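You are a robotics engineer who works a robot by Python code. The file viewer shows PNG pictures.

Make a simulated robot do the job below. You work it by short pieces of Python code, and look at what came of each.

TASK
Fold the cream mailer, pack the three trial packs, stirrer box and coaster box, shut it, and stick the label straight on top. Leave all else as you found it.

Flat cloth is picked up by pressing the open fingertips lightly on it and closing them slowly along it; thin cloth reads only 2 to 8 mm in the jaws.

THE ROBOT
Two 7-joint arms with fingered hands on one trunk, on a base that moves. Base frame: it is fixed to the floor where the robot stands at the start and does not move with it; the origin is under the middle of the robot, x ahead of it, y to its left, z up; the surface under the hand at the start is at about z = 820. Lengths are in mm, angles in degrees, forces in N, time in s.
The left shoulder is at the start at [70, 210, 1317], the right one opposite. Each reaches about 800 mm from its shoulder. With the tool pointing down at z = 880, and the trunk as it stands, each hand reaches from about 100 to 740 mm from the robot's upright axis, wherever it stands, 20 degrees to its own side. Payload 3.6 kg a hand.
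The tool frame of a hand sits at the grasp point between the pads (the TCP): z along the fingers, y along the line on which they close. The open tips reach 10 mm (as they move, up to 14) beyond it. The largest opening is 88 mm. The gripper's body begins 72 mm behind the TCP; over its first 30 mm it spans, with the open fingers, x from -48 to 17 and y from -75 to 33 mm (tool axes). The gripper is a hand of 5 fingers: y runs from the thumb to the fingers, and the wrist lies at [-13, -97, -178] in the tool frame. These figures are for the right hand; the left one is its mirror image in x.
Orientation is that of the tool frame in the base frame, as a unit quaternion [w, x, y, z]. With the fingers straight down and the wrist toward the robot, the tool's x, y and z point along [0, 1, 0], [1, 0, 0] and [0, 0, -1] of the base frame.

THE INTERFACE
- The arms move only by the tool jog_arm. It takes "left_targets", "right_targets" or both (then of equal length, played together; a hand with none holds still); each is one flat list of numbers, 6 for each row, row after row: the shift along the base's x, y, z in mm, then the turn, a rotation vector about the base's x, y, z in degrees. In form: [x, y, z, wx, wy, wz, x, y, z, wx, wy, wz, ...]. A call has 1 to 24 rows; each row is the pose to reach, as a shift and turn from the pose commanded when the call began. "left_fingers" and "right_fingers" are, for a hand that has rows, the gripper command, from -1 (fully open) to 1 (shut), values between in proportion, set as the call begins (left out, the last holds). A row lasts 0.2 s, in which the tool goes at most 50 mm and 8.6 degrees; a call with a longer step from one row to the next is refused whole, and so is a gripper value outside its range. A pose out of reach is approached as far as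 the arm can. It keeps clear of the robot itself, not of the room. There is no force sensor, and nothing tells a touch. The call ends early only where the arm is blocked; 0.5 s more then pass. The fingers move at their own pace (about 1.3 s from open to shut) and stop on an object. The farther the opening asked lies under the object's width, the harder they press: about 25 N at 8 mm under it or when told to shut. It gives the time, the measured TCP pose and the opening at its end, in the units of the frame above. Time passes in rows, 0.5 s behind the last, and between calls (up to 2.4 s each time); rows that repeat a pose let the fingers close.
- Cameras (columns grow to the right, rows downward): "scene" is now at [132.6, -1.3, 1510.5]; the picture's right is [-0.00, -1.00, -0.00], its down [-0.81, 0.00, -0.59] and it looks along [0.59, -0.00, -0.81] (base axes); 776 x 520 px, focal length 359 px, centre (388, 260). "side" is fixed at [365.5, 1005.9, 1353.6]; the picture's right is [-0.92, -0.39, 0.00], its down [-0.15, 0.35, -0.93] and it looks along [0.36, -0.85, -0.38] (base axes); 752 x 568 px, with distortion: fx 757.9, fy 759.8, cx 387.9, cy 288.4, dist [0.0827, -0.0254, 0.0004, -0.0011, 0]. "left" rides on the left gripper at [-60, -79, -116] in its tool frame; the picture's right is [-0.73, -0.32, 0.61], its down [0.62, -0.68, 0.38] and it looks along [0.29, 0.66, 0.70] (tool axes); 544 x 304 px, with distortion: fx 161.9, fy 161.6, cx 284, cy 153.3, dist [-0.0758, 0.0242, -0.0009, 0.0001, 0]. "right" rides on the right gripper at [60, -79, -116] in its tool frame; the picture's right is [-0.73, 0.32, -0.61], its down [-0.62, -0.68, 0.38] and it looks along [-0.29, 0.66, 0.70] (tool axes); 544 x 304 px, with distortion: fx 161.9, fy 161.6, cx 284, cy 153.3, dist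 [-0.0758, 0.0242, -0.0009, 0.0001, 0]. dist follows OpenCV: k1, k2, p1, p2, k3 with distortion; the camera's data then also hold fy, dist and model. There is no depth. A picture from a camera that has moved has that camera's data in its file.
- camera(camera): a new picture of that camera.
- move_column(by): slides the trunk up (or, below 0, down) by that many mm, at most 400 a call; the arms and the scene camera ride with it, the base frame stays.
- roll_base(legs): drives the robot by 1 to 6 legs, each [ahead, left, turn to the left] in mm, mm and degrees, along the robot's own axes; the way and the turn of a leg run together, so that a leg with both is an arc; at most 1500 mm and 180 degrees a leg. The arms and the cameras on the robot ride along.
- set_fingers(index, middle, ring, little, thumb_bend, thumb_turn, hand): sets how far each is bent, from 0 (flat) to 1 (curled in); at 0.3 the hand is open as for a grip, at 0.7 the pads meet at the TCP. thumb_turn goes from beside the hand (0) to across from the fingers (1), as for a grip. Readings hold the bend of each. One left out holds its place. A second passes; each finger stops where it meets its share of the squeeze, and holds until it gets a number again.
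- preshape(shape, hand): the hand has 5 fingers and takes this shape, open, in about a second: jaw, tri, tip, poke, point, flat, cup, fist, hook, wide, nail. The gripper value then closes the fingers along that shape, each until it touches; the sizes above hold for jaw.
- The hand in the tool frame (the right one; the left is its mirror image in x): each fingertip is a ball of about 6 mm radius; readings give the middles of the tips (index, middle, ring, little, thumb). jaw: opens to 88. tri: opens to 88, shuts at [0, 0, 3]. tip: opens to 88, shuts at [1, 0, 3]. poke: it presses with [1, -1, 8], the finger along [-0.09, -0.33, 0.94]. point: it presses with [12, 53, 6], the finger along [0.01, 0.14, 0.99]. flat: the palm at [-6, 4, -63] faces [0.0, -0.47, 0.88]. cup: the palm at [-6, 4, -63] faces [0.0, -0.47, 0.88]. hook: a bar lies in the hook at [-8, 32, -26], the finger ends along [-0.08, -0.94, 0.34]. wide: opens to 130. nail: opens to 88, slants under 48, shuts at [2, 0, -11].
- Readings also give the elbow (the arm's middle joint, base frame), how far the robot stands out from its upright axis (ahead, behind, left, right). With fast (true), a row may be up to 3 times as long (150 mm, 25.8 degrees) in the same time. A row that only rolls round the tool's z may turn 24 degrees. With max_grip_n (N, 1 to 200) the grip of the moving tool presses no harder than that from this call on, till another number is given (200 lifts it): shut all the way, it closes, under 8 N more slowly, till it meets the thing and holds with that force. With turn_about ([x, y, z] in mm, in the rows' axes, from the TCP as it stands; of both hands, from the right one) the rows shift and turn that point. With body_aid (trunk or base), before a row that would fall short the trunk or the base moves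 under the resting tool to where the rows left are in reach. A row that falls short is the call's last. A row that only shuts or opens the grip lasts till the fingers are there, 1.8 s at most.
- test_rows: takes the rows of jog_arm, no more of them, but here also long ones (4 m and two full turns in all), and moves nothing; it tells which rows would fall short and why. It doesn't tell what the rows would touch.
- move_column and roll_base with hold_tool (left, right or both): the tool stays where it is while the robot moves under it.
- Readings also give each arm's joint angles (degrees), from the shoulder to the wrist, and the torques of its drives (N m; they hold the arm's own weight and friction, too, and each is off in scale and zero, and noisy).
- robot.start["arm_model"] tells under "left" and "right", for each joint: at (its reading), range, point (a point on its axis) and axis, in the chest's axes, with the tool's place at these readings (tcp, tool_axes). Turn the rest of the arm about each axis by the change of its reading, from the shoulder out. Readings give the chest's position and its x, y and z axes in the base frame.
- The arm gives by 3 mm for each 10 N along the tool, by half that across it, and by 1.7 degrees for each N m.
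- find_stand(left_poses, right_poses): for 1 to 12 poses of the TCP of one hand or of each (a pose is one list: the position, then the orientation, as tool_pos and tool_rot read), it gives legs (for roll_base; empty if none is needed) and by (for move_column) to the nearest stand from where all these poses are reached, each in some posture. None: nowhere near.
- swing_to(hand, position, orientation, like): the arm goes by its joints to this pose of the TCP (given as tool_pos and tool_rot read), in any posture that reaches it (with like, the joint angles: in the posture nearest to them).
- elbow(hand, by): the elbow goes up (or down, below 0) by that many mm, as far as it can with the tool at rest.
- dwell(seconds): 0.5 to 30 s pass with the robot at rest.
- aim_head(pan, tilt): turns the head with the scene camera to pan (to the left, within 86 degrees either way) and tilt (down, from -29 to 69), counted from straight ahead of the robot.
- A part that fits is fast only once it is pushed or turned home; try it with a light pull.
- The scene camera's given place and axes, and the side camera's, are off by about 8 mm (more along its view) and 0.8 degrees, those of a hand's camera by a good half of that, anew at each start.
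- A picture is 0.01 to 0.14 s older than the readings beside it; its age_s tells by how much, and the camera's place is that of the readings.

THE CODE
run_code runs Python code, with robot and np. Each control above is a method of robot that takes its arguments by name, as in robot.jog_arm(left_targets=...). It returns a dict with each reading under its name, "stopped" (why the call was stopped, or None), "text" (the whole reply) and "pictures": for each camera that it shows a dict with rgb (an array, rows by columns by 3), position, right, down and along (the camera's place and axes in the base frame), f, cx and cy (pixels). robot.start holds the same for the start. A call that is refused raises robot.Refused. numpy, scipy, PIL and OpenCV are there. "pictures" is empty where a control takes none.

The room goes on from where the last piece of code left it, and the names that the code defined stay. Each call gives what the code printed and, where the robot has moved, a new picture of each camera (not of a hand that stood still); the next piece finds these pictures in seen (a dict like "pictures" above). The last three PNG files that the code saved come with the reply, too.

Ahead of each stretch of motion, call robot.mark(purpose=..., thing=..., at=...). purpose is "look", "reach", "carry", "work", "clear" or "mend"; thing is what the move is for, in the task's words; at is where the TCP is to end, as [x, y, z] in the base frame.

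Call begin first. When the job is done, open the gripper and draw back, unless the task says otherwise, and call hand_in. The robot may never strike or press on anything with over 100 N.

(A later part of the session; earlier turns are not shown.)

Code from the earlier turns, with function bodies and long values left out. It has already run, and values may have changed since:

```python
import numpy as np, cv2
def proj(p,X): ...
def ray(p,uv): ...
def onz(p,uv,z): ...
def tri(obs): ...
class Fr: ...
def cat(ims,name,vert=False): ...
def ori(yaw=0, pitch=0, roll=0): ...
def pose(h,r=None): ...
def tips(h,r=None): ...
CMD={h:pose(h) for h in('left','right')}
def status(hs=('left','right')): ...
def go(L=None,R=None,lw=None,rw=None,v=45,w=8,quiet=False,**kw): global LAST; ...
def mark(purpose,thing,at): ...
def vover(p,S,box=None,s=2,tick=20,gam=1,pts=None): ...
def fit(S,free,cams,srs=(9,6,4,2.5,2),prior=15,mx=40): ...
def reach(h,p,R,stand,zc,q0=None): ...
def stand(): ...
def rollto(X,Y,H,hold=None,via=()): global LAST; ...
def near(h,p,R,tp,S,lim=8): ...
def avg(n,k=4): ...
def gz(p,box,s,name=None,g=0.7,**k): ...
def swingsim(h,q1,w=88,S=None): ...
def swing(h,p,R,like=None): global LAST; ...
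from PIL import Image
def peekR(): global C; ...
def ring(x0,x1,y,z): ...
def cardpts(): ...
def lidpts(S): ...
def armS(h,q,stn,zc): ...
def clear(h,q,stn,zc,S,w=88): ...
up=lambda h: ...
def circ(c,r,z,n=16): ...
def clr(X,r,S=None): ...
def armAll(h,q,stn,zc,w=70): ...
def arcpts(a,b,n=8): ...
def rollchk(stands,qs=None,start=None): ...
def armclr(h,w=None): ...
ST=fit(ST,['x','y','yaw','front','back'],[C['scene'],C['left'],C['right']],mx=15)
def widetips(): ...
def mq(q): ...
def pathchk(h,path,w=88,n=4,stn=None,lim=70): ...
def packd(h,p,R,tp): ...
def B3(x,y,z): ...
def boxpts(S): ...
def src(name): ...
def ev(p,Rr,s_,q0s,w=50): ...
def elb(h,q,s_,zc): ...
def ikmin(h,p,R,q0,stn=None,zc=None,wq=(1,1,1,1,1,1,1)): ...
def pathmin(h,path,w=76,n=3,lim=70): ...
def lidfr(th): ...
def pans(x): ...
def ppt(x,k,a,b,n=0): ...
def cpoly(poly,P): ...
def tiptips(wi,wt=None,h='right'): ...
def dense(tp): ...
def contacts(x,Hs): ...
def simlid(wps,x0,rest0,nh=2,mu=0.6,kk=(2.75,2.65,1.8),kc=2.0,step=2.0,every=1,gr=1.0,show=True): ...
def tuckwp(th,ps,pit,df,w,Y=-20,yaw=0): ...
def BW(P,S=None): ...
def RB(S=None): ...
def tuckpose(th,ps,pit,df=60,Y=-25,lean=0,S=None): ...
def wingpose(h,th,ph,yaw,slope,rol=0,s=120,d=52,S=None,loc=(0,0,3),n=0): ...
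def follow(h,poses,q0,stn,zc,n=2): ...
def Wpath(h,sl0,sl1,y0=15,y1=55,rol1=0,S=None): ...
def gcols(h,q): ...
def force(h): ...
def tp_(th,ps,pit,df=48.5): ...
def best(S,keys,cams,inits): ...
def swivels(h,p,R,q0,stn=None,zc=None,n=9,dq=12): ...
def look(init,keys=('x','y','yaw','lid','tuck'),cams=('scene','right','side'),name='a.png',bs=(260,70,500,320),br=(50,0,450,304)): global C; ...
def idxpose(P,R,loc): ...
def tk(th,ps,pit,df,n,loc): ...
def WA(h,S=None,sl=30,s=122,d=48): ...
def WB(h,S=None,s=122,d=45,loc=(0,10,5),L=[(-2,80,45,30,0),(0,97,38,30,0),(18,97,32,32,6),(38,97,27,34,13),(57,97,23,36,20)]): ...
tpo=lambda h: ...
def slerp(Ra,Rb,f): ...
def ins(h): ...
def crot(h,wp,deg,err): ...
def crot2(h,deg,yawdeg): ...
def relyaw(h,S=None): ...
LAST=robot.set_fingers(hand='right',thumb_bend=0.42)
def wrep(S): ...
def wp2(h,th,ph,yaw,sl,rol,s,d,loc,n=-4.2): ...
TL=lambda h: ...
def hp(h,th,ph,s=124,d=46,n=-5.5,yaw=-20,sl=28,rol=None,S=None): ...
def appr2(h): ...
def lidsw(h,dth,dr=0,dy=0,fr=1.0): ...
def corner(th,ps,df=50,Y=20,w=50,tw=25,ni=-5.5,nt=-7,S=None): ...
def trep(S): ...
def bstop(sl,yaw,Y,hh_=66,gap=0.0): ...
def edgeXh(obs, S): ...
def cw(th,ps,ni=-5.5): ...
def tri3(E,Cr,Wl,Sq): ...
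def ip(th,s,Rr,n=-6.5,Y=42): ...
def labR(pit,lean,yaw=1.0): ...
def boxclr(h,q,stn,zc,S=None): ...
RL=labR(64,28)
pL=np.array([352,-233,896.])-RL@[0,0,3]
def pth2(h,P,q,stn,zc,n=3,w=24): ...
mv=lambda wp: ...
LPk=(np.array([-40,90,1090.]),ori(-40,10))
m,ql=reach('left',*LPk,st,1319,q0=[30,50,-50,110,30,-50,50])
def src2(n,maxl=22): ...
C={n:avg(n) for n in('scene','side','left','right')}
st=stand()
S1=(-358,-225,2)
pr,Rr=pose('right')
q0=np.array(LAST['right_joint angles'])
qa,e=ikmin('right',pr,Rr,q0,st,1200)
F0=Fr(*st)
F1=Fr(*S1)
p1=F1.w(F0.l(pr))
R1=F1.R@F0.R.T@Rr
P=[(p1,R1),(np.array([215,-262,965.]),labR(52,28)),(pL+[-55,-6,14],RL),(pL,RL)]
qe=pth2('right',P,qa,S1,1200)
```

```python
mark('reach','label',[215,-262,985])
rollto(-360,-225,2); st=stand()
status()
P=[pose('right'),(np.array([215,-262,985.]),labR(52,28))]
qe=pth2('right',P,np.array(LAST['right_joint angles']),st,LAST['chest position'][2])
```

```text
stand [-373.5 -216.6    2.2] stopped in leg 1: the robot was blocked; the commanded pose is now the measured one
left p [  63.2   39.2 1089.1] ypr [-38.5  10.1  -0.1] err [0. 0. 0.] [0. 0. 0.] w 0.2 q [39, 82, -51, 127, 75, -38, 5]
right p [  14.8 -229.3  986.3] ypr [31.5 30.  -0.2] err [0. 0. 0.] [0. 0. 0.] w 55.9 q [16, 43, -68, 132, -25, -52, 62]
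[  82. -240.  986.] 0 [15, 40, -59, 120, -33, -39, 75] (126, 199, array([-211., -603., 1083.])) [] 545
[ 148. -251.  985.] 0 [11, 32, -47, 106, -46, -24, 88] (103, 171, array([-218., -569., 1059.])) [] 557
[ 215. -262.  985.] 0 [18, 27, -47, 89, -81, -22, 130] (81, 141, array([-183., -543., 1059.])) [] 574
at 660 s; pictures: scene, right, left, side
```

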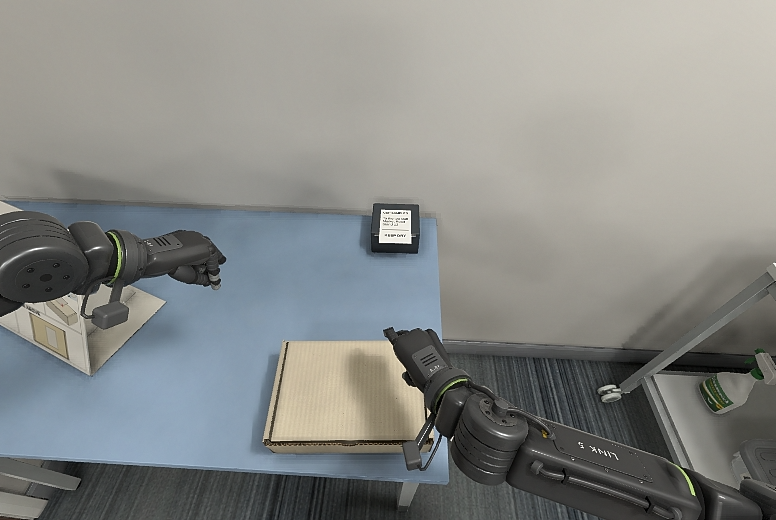

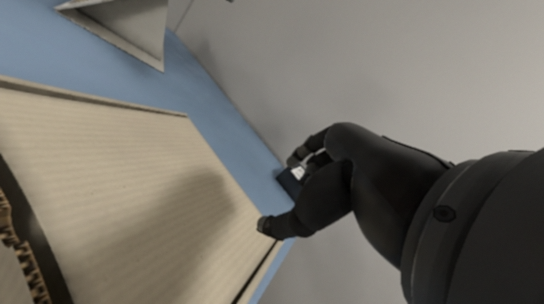

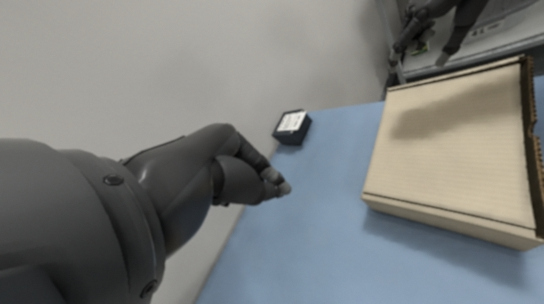

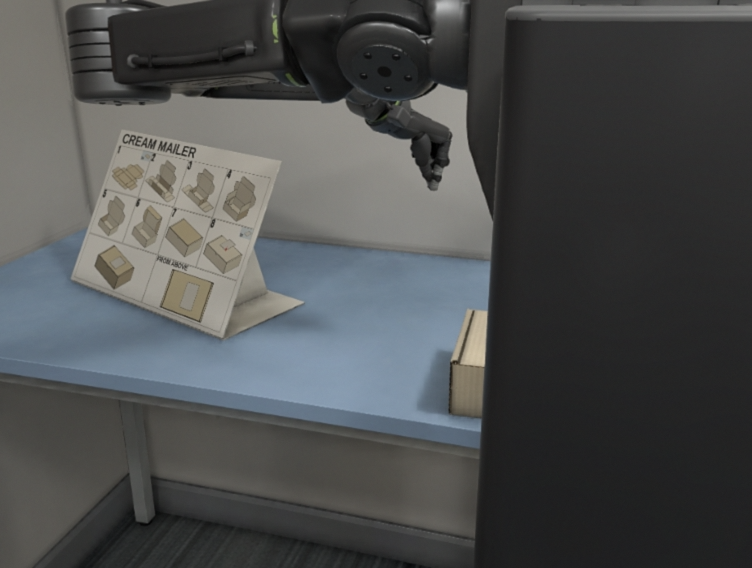

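```python
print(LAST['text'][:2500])
C2={n:avg(n) for n in('scene','side','left','right')}
d=np.abs(C2['side']['rgb'].astype(int)-C['side']['rgb'].astype(int)).sum(2)
Image.fromarray(np.clip(d*4,0,255).astype(np.uint8)).save('b.png')
S2=fit(dict(ST),['x','y','yaw'],[C2['scene'],C2['left']]); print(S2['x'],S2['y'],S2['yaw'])
vover(C2['scene'],S2,(230,180,480,520),3).save('a.png')
src2('rollchk',30)
```

```text
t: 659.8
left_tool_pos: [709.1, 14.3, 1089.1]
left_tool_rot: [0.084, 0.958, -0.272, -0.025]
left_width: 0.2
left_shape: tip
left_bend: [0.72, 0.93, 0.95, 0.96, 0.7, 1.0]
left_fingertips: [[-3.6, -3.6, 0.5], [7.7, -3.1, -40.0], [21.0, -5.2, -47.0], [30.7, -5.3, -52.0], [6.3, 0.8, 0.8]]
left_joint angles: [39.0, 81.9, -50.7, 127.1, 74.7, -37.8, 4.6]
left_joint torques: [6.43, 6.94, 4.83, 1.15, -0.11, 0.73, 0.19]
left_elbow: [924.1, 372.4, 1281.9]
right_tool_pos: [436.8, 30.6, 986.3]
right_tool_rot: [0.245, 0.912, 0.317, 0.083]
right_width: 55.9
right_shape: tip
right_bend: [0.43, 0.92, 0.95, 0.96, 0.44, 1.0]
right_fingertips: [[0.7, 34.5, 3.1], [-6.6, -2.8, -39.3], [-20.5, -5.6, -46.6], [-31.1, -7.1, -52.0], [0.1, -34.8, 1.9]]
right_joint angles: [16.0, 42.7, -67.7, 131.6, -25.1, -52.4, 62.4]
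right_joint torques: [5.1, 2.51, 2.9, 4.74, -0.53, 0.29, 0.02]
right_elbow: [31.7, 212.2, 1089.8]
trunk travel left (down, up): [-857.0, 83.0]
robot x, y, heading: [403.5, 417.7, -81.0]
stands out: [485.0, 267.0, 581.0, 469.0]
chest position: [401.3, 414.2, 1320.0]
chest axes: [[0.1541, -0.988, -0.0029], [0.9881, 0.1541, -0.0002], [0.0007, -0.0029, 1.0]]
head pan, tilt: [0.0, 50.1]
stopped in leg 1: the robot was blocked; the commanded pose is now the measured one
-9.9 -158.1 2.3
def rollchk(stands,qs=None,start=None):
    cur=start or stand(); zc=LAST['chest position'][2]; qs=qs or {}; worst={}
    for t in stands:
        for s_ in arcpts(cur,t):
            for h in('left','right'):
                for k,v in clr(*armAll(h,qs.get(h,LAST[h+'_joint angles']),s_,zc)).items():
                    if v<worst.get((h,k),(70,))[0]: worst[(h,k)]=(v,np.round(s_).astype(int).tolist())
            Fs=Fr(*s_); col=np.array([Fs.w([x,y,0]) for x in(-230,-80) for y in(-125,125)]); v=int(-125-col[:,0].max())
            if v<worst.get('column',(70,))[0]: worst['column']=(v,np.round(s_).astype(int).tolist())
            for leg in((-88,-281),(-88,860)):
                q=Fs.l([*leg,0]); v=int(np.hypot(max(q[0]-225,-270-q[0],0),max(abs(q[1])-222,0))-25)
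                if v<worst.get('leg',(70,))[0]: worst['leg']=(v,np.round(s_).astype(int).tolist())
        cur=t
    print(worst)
at 664 s; pictures: b.png, a.png
```

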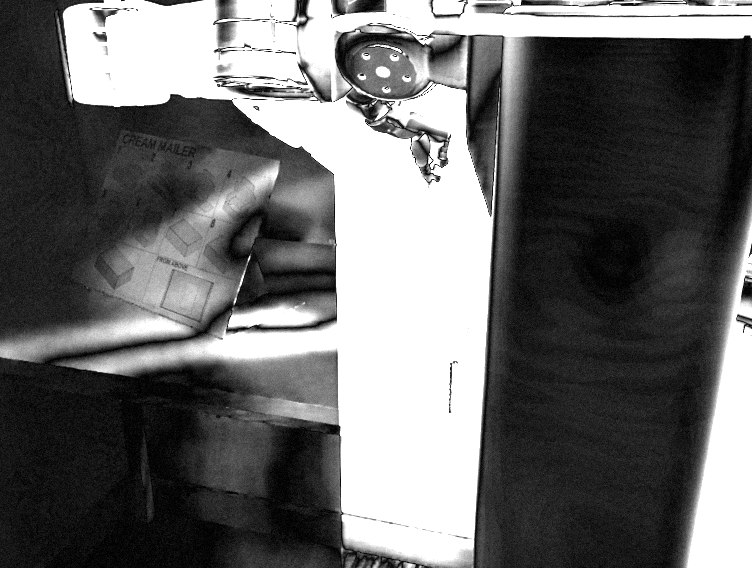

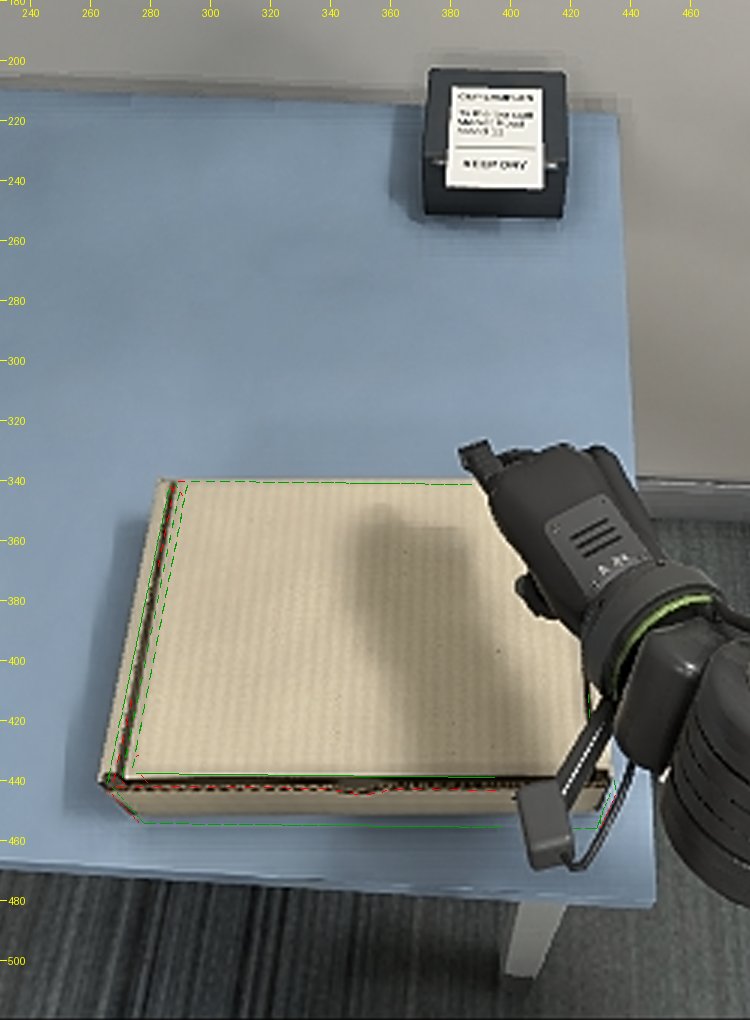

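```python
print(onz(C2['scene'],(403,505),0),onz(C2['scene'],(447,482),820),onz(C2['scene'],(436,218),820))
for zc in(1120,1160,1200):
    print(zc,reach('right',pL,RL,st,zc),reach('right',pL,RL,st,zc,q0=[42,12,-59,50,62,33,-6]))
    q=reach('right',pL,RL,st,zc,q0=[42,12,-59,50,62,33,-6])[1]; print(boxclr('right',q,st,zc))
gz(C2['scene'],(360,195,430,260),14,'a.png',tick=5)
gz(C2['left'],(260,95,325,155),14,'b.png',tick=5)
```

```text
[[ -76.68 -280.45    0.  ]] [[-128.29 -320.8   820.  ]] [[ 510.71 -326.83  820.  ]]
1120 (np.float64(39.19296090064435), [43, 16, -49, 64, 75, 20, -23]) (np.float64(39.16149924740927), [43, 16, -49, 64, 75, 19, -23])
(42, 16, array([ -74., -481.,  914.]), array([ 176., -333.,  880.]))
1160 (np.float64(37.78148575130234), [44, 15, -56, 56, 67, 27, -11]) (np.float64(37.778161971606174), [44, 15, -56, 56, 67, 27, -11])
(39, 14, array([ -72., -474.,  955.]), array([ 173., -332.,  878.]))
1200 (np.float64(33.652591596714174), [45, 11, -60, 43, 58, 34, 1]) (np.float64(33.65854705651496), [45, 11, -60, 43, 58, 34, 1])
(39, 13, array([ -68., -451.,  995.]), array([ 173., -336.,  876.]))
at 664 s; pictures: a.png, b.png
```

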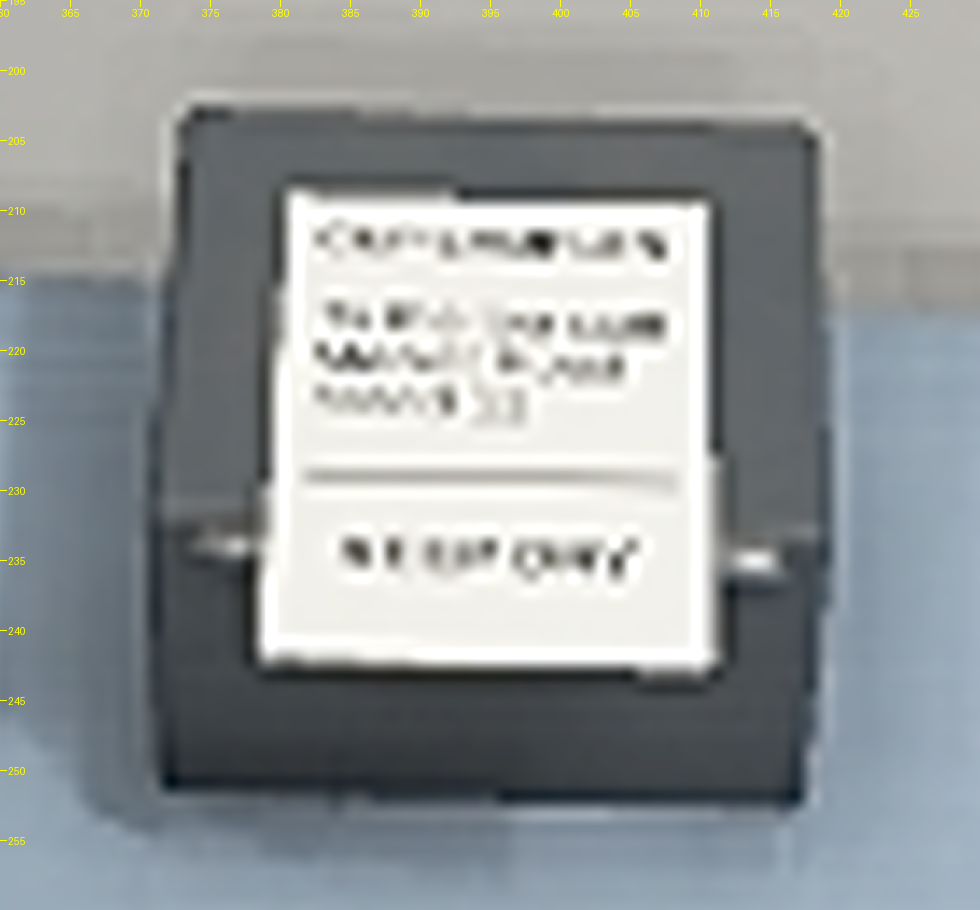

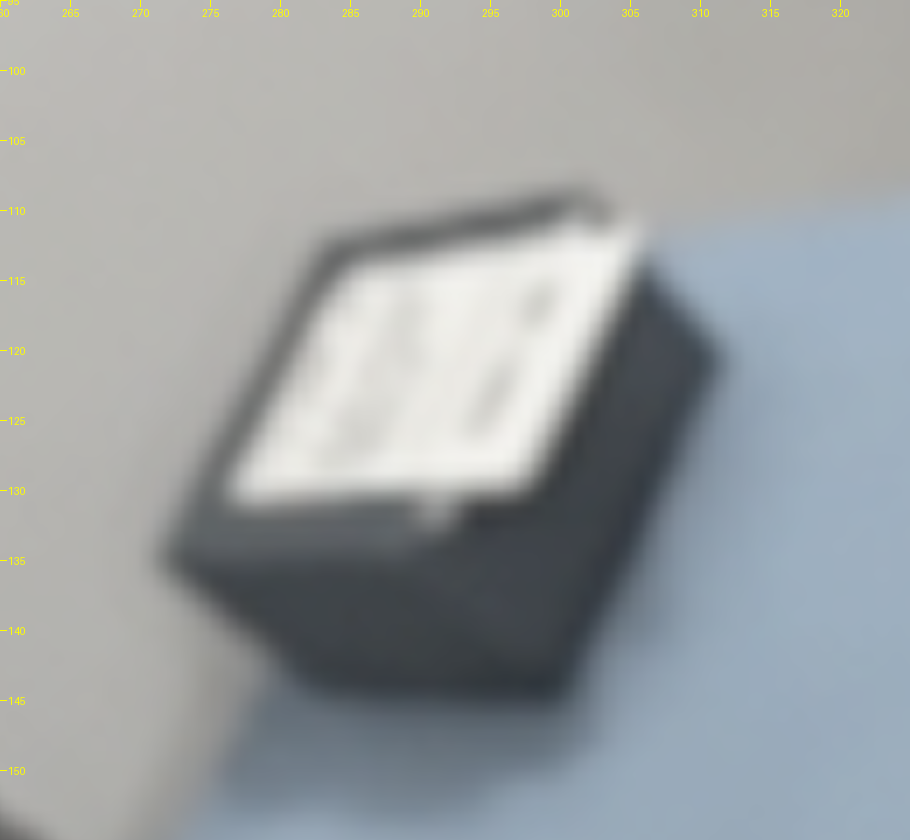

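```python
zc=1175; dz=1320-zc
pA=pL+[-48,-5,16]
qA=reach('right',pA,RL,st,zc,q0=[42,12,-59,50,62,33,-6]); print(qA,boxclr('right',qA[1],st,zc),near('right',pA,RL,tiptips(24),ST,40))
for ex in(0,):
    qB,e=ikmin('right',pA,RL,np.array(qA[1])+[0,8,-10,0,10,0,0],st,zc); print(qB.round(),e,boxclr('right',qB,st,zc))
swingsim('right',qB,56)
print(clr(*armAll('left',LAST['left_joint angles'],st,zc)),boxclr('left',LAST['left_joint angles'],st,zc))
pth2('right',[(pA,RL),(pL,RL)],qB,st,zc)
```

```text
(np.float64(41.66680530458679), [32, 19, -47, 73, 73, 22, -26]) (22, 25, array([-118., -499.,  934.]), array([ 123., -340.,  887.])) ['back:wrist-29', 'lid:wrist+37', 'beR:wrist-29', 'sideR:wrist-28', 'stripR:wrist+30', 'innR:wrist+36', 'wingR:wrist-38', 'table:wrist 34']
[ 36.  22. -55.  73.  81.  27. -29.] 0.007750534323898045 (21, 29, array([-104., -510.,  949.]), array([ 125., -337.,  892.]))
   [  13. -229.  987.] [32. 30. -0.] [] index/index 237
   [  23. -207.  962.] [41. 27. -0.] [] index/index 220
   [  38. -187.  951.] [48. 27.  2.] ['lid:thumb-27'] index/index 205
   [  62. -170.  954.] [53. 31.  4.] ['lid:thumb-28'] index/index 190
   [  95. -158.  969.] [55. 38.  6.] [] index/index 181
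   [ 139. -155.  992.] [54. 46.  7.] [] index/index 185
   [ 191. -167. 1019.] [49. 55.  8.] [] index/middle 209
   [ 248. -195. 1043.] [39. 62. 10.] [] cam/index 252
   [ 302. -239. 1058.] [27. 67. 12.] [] cam/index 264
{'card': 220, 'box': 54, 'wall': 400, 'lwall': 584} (206, 239, array([-268.,  297., 1136.]), array([ -31.,  127., 1104.]))
[ 318. -238.  908.] 0 [40, 20, -58, 67, 78, 28, -23] (30, 24, array([ -90., -500.,  958.])) [] 569
[ 334. -236.  902.] 0 [43, 18, -61, 60, 75, 30, -16] (34, 18, array([ -77., -487.,  968.])) [] 570
[ 350. -234.  897.] 0 [47, 15, -65, 51, 72, 32, -9] (39, 13, array([ -63., -471.,  978.])) ['table:wrist 17'] 571
at 664 s; pictures: none, as the robot has not moved
```

```python
mark('reach','label',pA+[0,0,dz])
go(R=[((90,-245,1050),ori(30,40))],rw=24,max_grip_n=200)
swingsim('right',qB,24)
```

```text
right p [  88.  -245.9 1050. ] ypr [30.  39.7 -0. ] err [-2.  -0.9  0. ] [-0.2  0.3  0. ] w 25.3 q [22, 45, -60, 130, -21, -45, 65]
   [  87. -246. 1051.] [30. 40. -0.] [] index/index 242
   [  94. -224. 1024.] [38. 36. -0.] [] index/index 223
   [ 104. -204. 1010.] [45. 36.  2.] [] index/index 209
   [ 119. -187. 1008.] [50. 39.  4.] [] index/index 199
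   [ 143. -176. 1017.] [52. 44.  6.] [] index/index 196
   [ 175. -173. 1031.] [51. 51.  7.] [] index/middle 205
   [ 215. -182. 1046.] [47. 58.  8.] [] index/middle 230
   [ 259. -204. 1056.] [38. 64. 10.] [] cam/index 254
   [ 302. -240. 1058.] [27. 67. 12.] [] cam/index 264
at 665 s; pictures: scene, right, side
```

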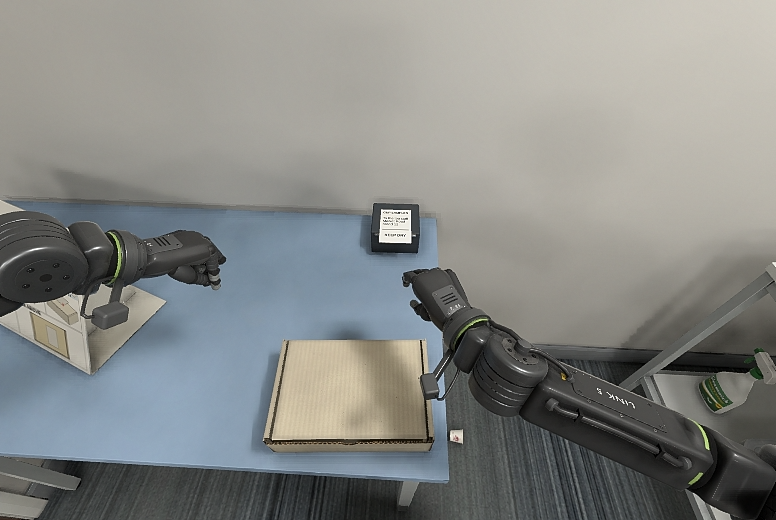

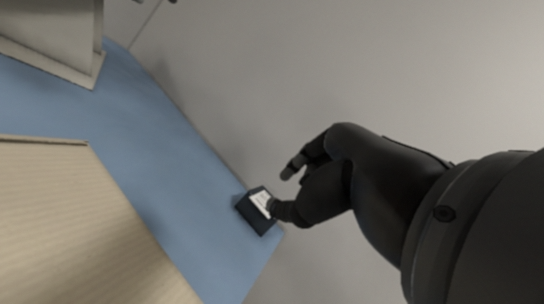

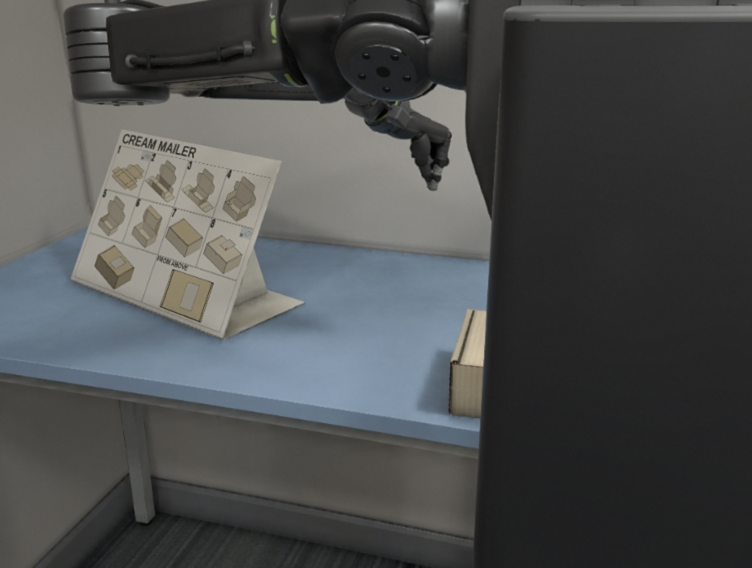

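```python
C3={n:avg(n) for n in('scene','right')}
gz(C3['scene'],(440,420,476,454),24,'a.png',tick=5,g=0.9)
print(onz(C3['scene'],(457,437),22))
swing('right',pA+[0,0,dz],RL,like=qB)
print(LAST['chest position'],LAST['right_elbow'])
```

```text
[[ 148.34 -482.4    22.  ]]
None target [ 301.6 -239.4 1058.2]
right p [ 302.1 -239.3 1057.1] ypr [26.6 66.6 12.1] err [0. 0. 0.] [0. 0. 0.] w 22.8 q [35, 21, -52, 74, 78, 24, -28]
[404.1, 416.8, 1321.1] [143.3, 120.1, 1088.5]
at 671 s; pictures: scene, right, side, a.png
```

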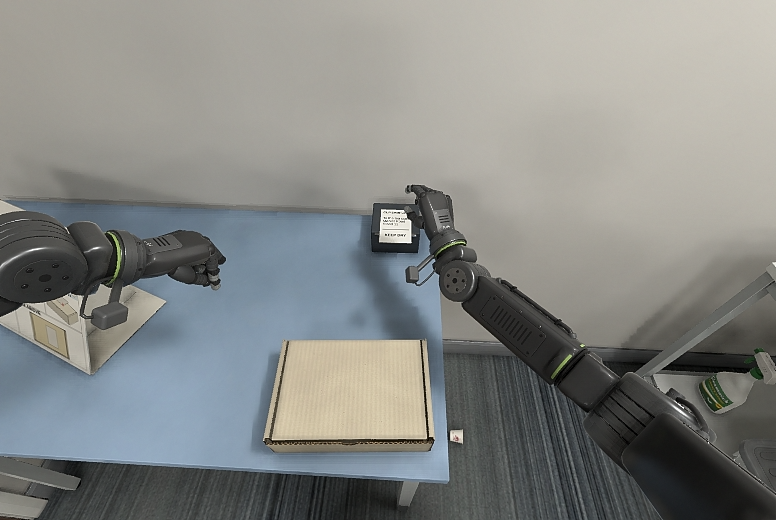

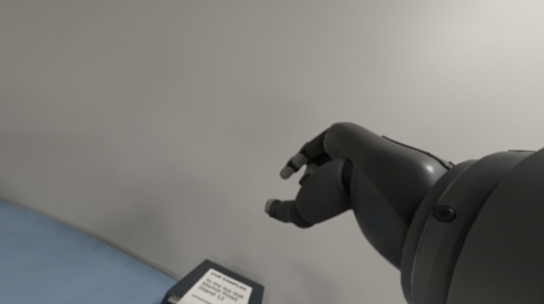

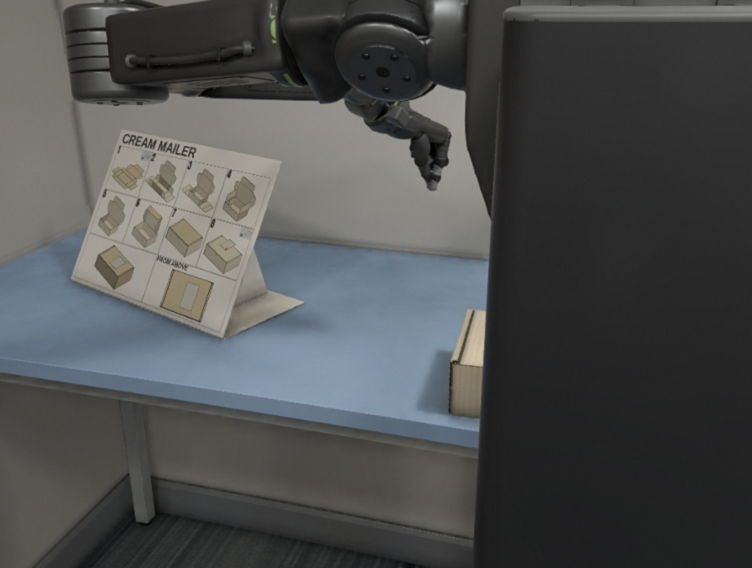

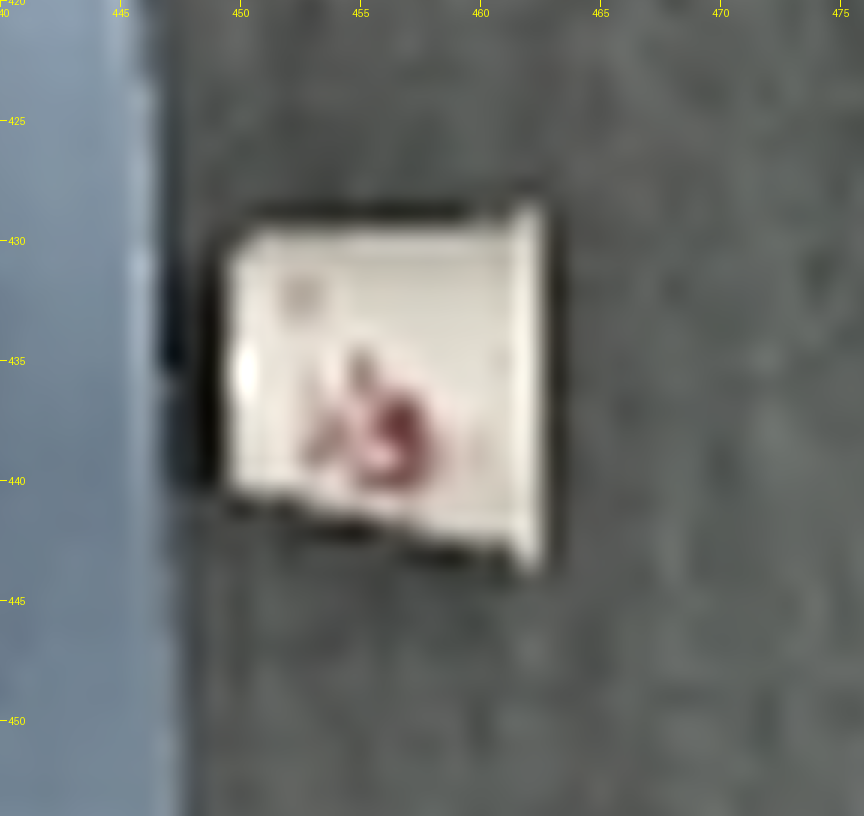

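```python
q=LAST['right_joint angles']; print(boxclr('right',q,st,1181))
mark('reach','label',pA+[0,0,5])
LAST=robot.move_column(by=-140); print(LAST['stopped'])
for h in('left','right'): CMD[h]=pose(h)
status()
C4={n:avg(n) for n in('scene','right','left')}
gz(C4['right'],(170,140,340,304),6,'a.png',tick=10)
gz(C4['scene'],(350,130,470,240),9,'b.png',tick=10)
gz(C4['left'],(230,70,330,160),9,'c.png',tick=10)
```

```text
(21, 37, array([-109., -507.,  950.]), array([ 124., -338.,  900.]))
None
left p [ 62.7  41.  951.1] ypr [-38.5  10.2  -0.1] err [0. 0. 0.] [0. 0. 0.] w 0.2 q [39, 82, -51, 127, 75, -38, 5]
right p [ 301.9 -239.7  918.5] ypr [26.6 66.6 12.1] err [0. 0. 0.] [0. 0. 0.] w 22.8 q [35, 21, -51, 74, 78, 24, -28]
at 674 s; pictures: scene, right, left, side, a.png, b.png, c.png
```

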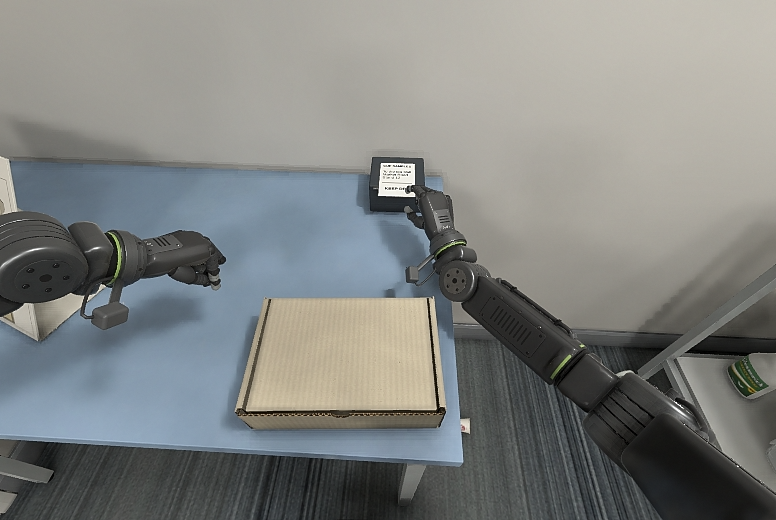

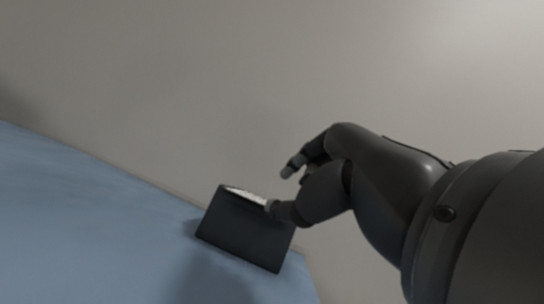

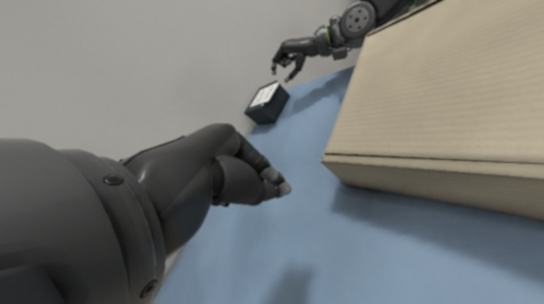

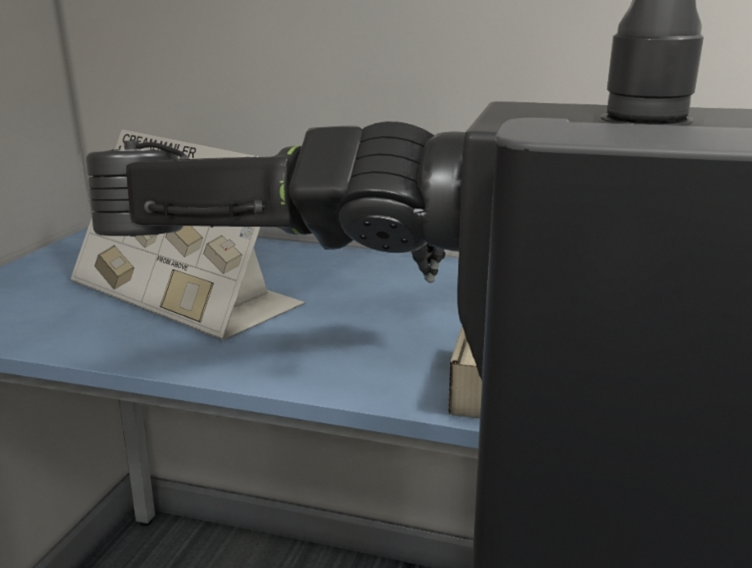

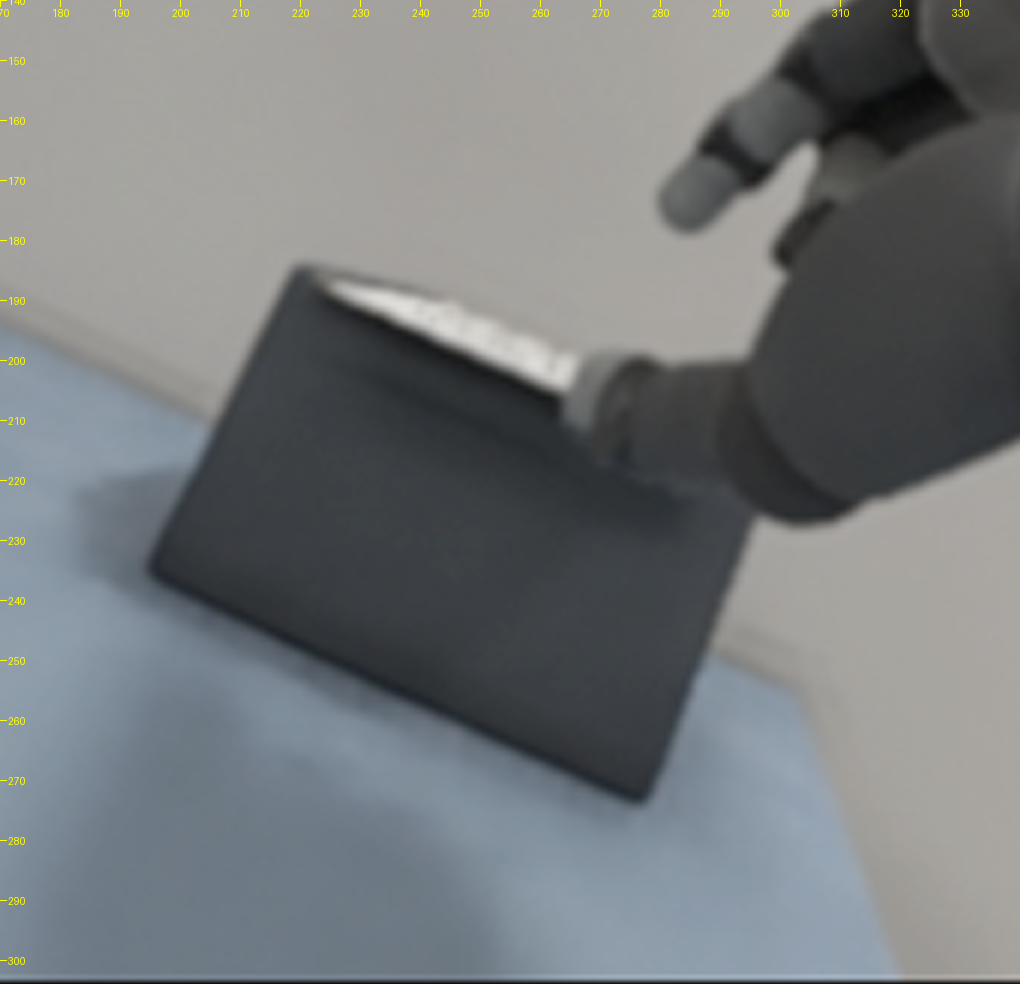

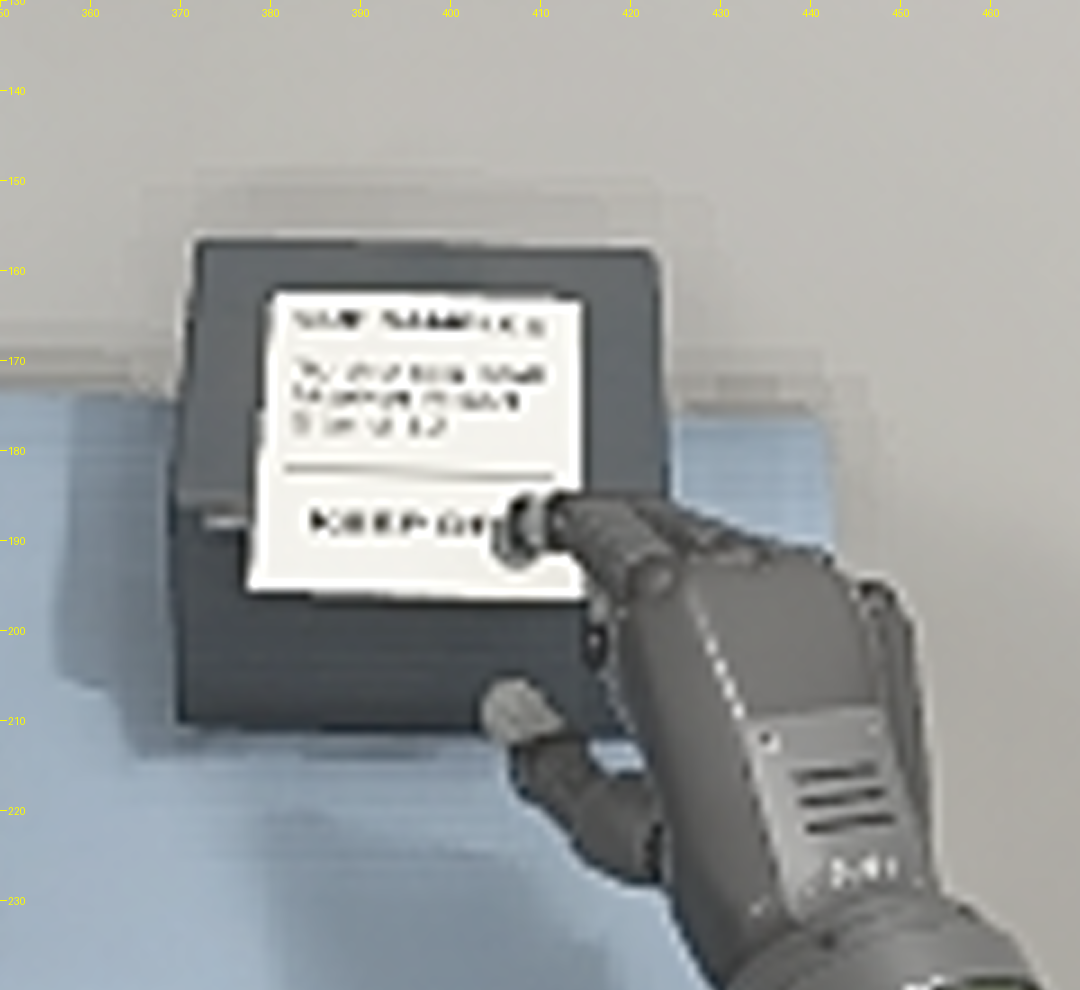

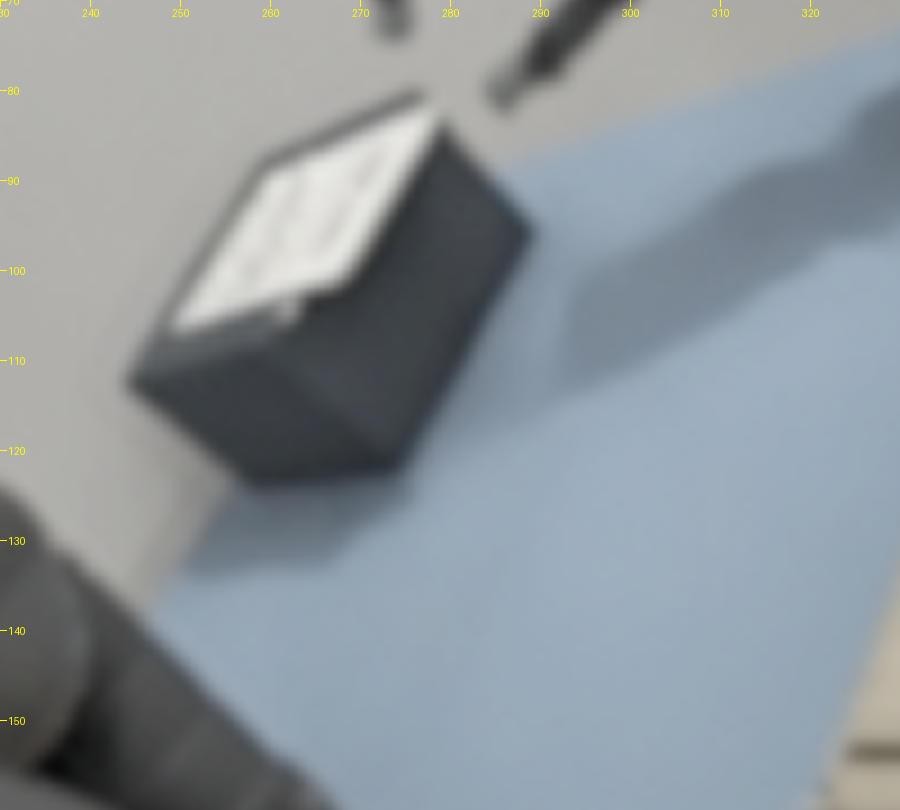

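```python
c=C4
print('FL',tri([(c['scene'],(377.4,195.5)),(c['right'],(223.5,187.5))]),tri([(c['scene'],(377.4,195.5)),(c['right'],(223.5,187.5)),(c['left'],(268.5,101.8))]))
print('BL',tri([(c['scene'],(380.5,162.4)),(c['left'],(249,106.8))]))
print('disp FLbot',tri([(c['scene'],(369.8,210.3)),(c['right'],(194.5,235)),(c['left'],(274.5,122.5))]))
t=tips('right'); print(t[[0,4]],[proj(c[k],t[[0,4]]).round(1) for k in c])
for z in(895,897,899): print(z,onz(c['scene'],[(377.4,195.5),(415,196.7),(380.5,162.4),(414.6,163.3),(375,188)],z).round(1).tolist())
print(c['right']['position'])
for X in(333,337,341): 
    d=ray(c['right'],[(223.5,187.5),(245,197.5),(263,205.5)]); o=c['right']['position']; print((o+d*((X-o[0])/d[:,0])[:,None]).round(1).tolist())
```

```text
FL (array([ 339.44, -176.05,  894.88]), [array([-0.1,  0. ]), array([0.1, 0. ])]) (array([ 337.34, -176.72,  894.47]), [array([0.2, 0.9]), array([-0.1,  0.5]), array([-0.8, -0.2])])
BL (array([ 450.56, -176.29,  896.94]), [array([0.3, 0.5]), array([-0.3,  0. ])])
disp FLbot (array([ 370.6 , -157.15,  824.7 ]), [array([0.5, 0.3]), array([ 0.1, -0.9]), array([-0. ,  0.3])])
[[ 313.14 -237.5   933.13]
 [ 296.27 -238.49  900.65]] [array([[408.1, 190. ],
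       [407.6, 208.7]]), array([[285.2, 174.1],
       [272.8, 205.7]]), array([[273.1,  73.2],
       [285. ,  80.2]])]
895 [[339.4, -176.2, 895.0], [340.2, -253.4, 895.0], [455.1, -175.4, 895.0], [456.4, -252.5, 895.0], [363.3, -169.5, 895.0]]
897 [[337.0, -176.4, 897.0], [337.8, -253.2, 897.0], [452.2, -175.6, 897.0], [453.5, -252.4, 897.0], [360.8, -169.8, 897.0]]
899 [[334.6, -176.6, 899.0], [335.4, -253.1, 899.0], [449.3, -175.8, 899.0], [450.6, -252.2, 899.0], [358.3, -170.0, 899.0]]
[ 148.38 -243.53  909.32]
[[333.0, -178.2, 895.3], [333.0, -205.4, 894.8], [333.0, -227.3, 894.6]]
[[337.0, -176.8, 895.0], [337.0, -204.6, 894.5], [337.0, -226.9, 894.3]]
[[341.0, -175.3, 894.7], [341.0, -203.7, 894.2], [341.0, -226.6, 894.0]]
at 674 s; pictures: none, as the robot has not moved
```

```python
RL=labR(63,31,0.5); pc=np.array([353.5,-224,895.]); pL=pc-RL@[0,0,3]; print(pL)
P=[pose('right'),(pL+[-30,-5,2.5],RL),(pL,RL)]
pth2('right',P,np.array(LAST['right_joint angles']),st,LAST['chest position'][2],n=2)
mark('reach','label',pL)
go(R=[(pL+[-30,-5,2.5],RL,14),(pL,RL,10)],rw=24)
print(force('right'),LAST['chest position'],boxclr('right',LAST['right_joint angles'],st,LAST['chest position'][2]))
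C5={n:avg(n) for n in('scene','right','left')}
gz(C5['right'],(190,130,340,280),6.5,'a.png',tick=10)
gz(C5['scene'],(350,140,450,230),10,'b.png',tick=10)
gz(C5['left'],(230,60,320,140),10,'c.png',tick=10)
```

```text
[ 351.22 -225.57  896.17]
[ 312. -235.  909.] 0 [38, 20, -56, 67, 74, 27, -20] (27, 25, array([ -96., -499.,  959.])) [] 569
[ 321. -231.  899.] 0 [41, 18, -60, 61, 71, 29, -12] (32, 15, array([ -84., -489.,  967.])) ['table:wrist 20'] 570
[ 336. -228.  897.] 0 [45, 16, -63, 54, 69, 31, -6] (34, 14, array([ -71., -476.,  977.])) ['table:wrist 18'] 569
[ 351. -226.  896.] 0 [48, 13, -66, 47, 66, 33, -1] (38, 12, array([ -59., -460.,  987.])) ['table:wrist 16'] 568
right p [ 350.5 -226.2  896.2] ypr [28.6 66.4 13.2] err [-0.8 -0.6  0. ] [-0.3 -0.2 -0. ] w 22.8 q [48, 13, -64, 48, 66, 32, -2]
(array([ 7.8,  3.6, -2.6]), array([ 0.52,  0.46, -0.36, -0.02, -0.13, -0.03, -0.01])) [402.6, 416.0, 1181.3] (39, 15, array([ -61., -463.,  986.]), array([ 177., -330.,  879.]))
at 678 s; pictures: scene, right, side, a.png, b.png, c.png
```

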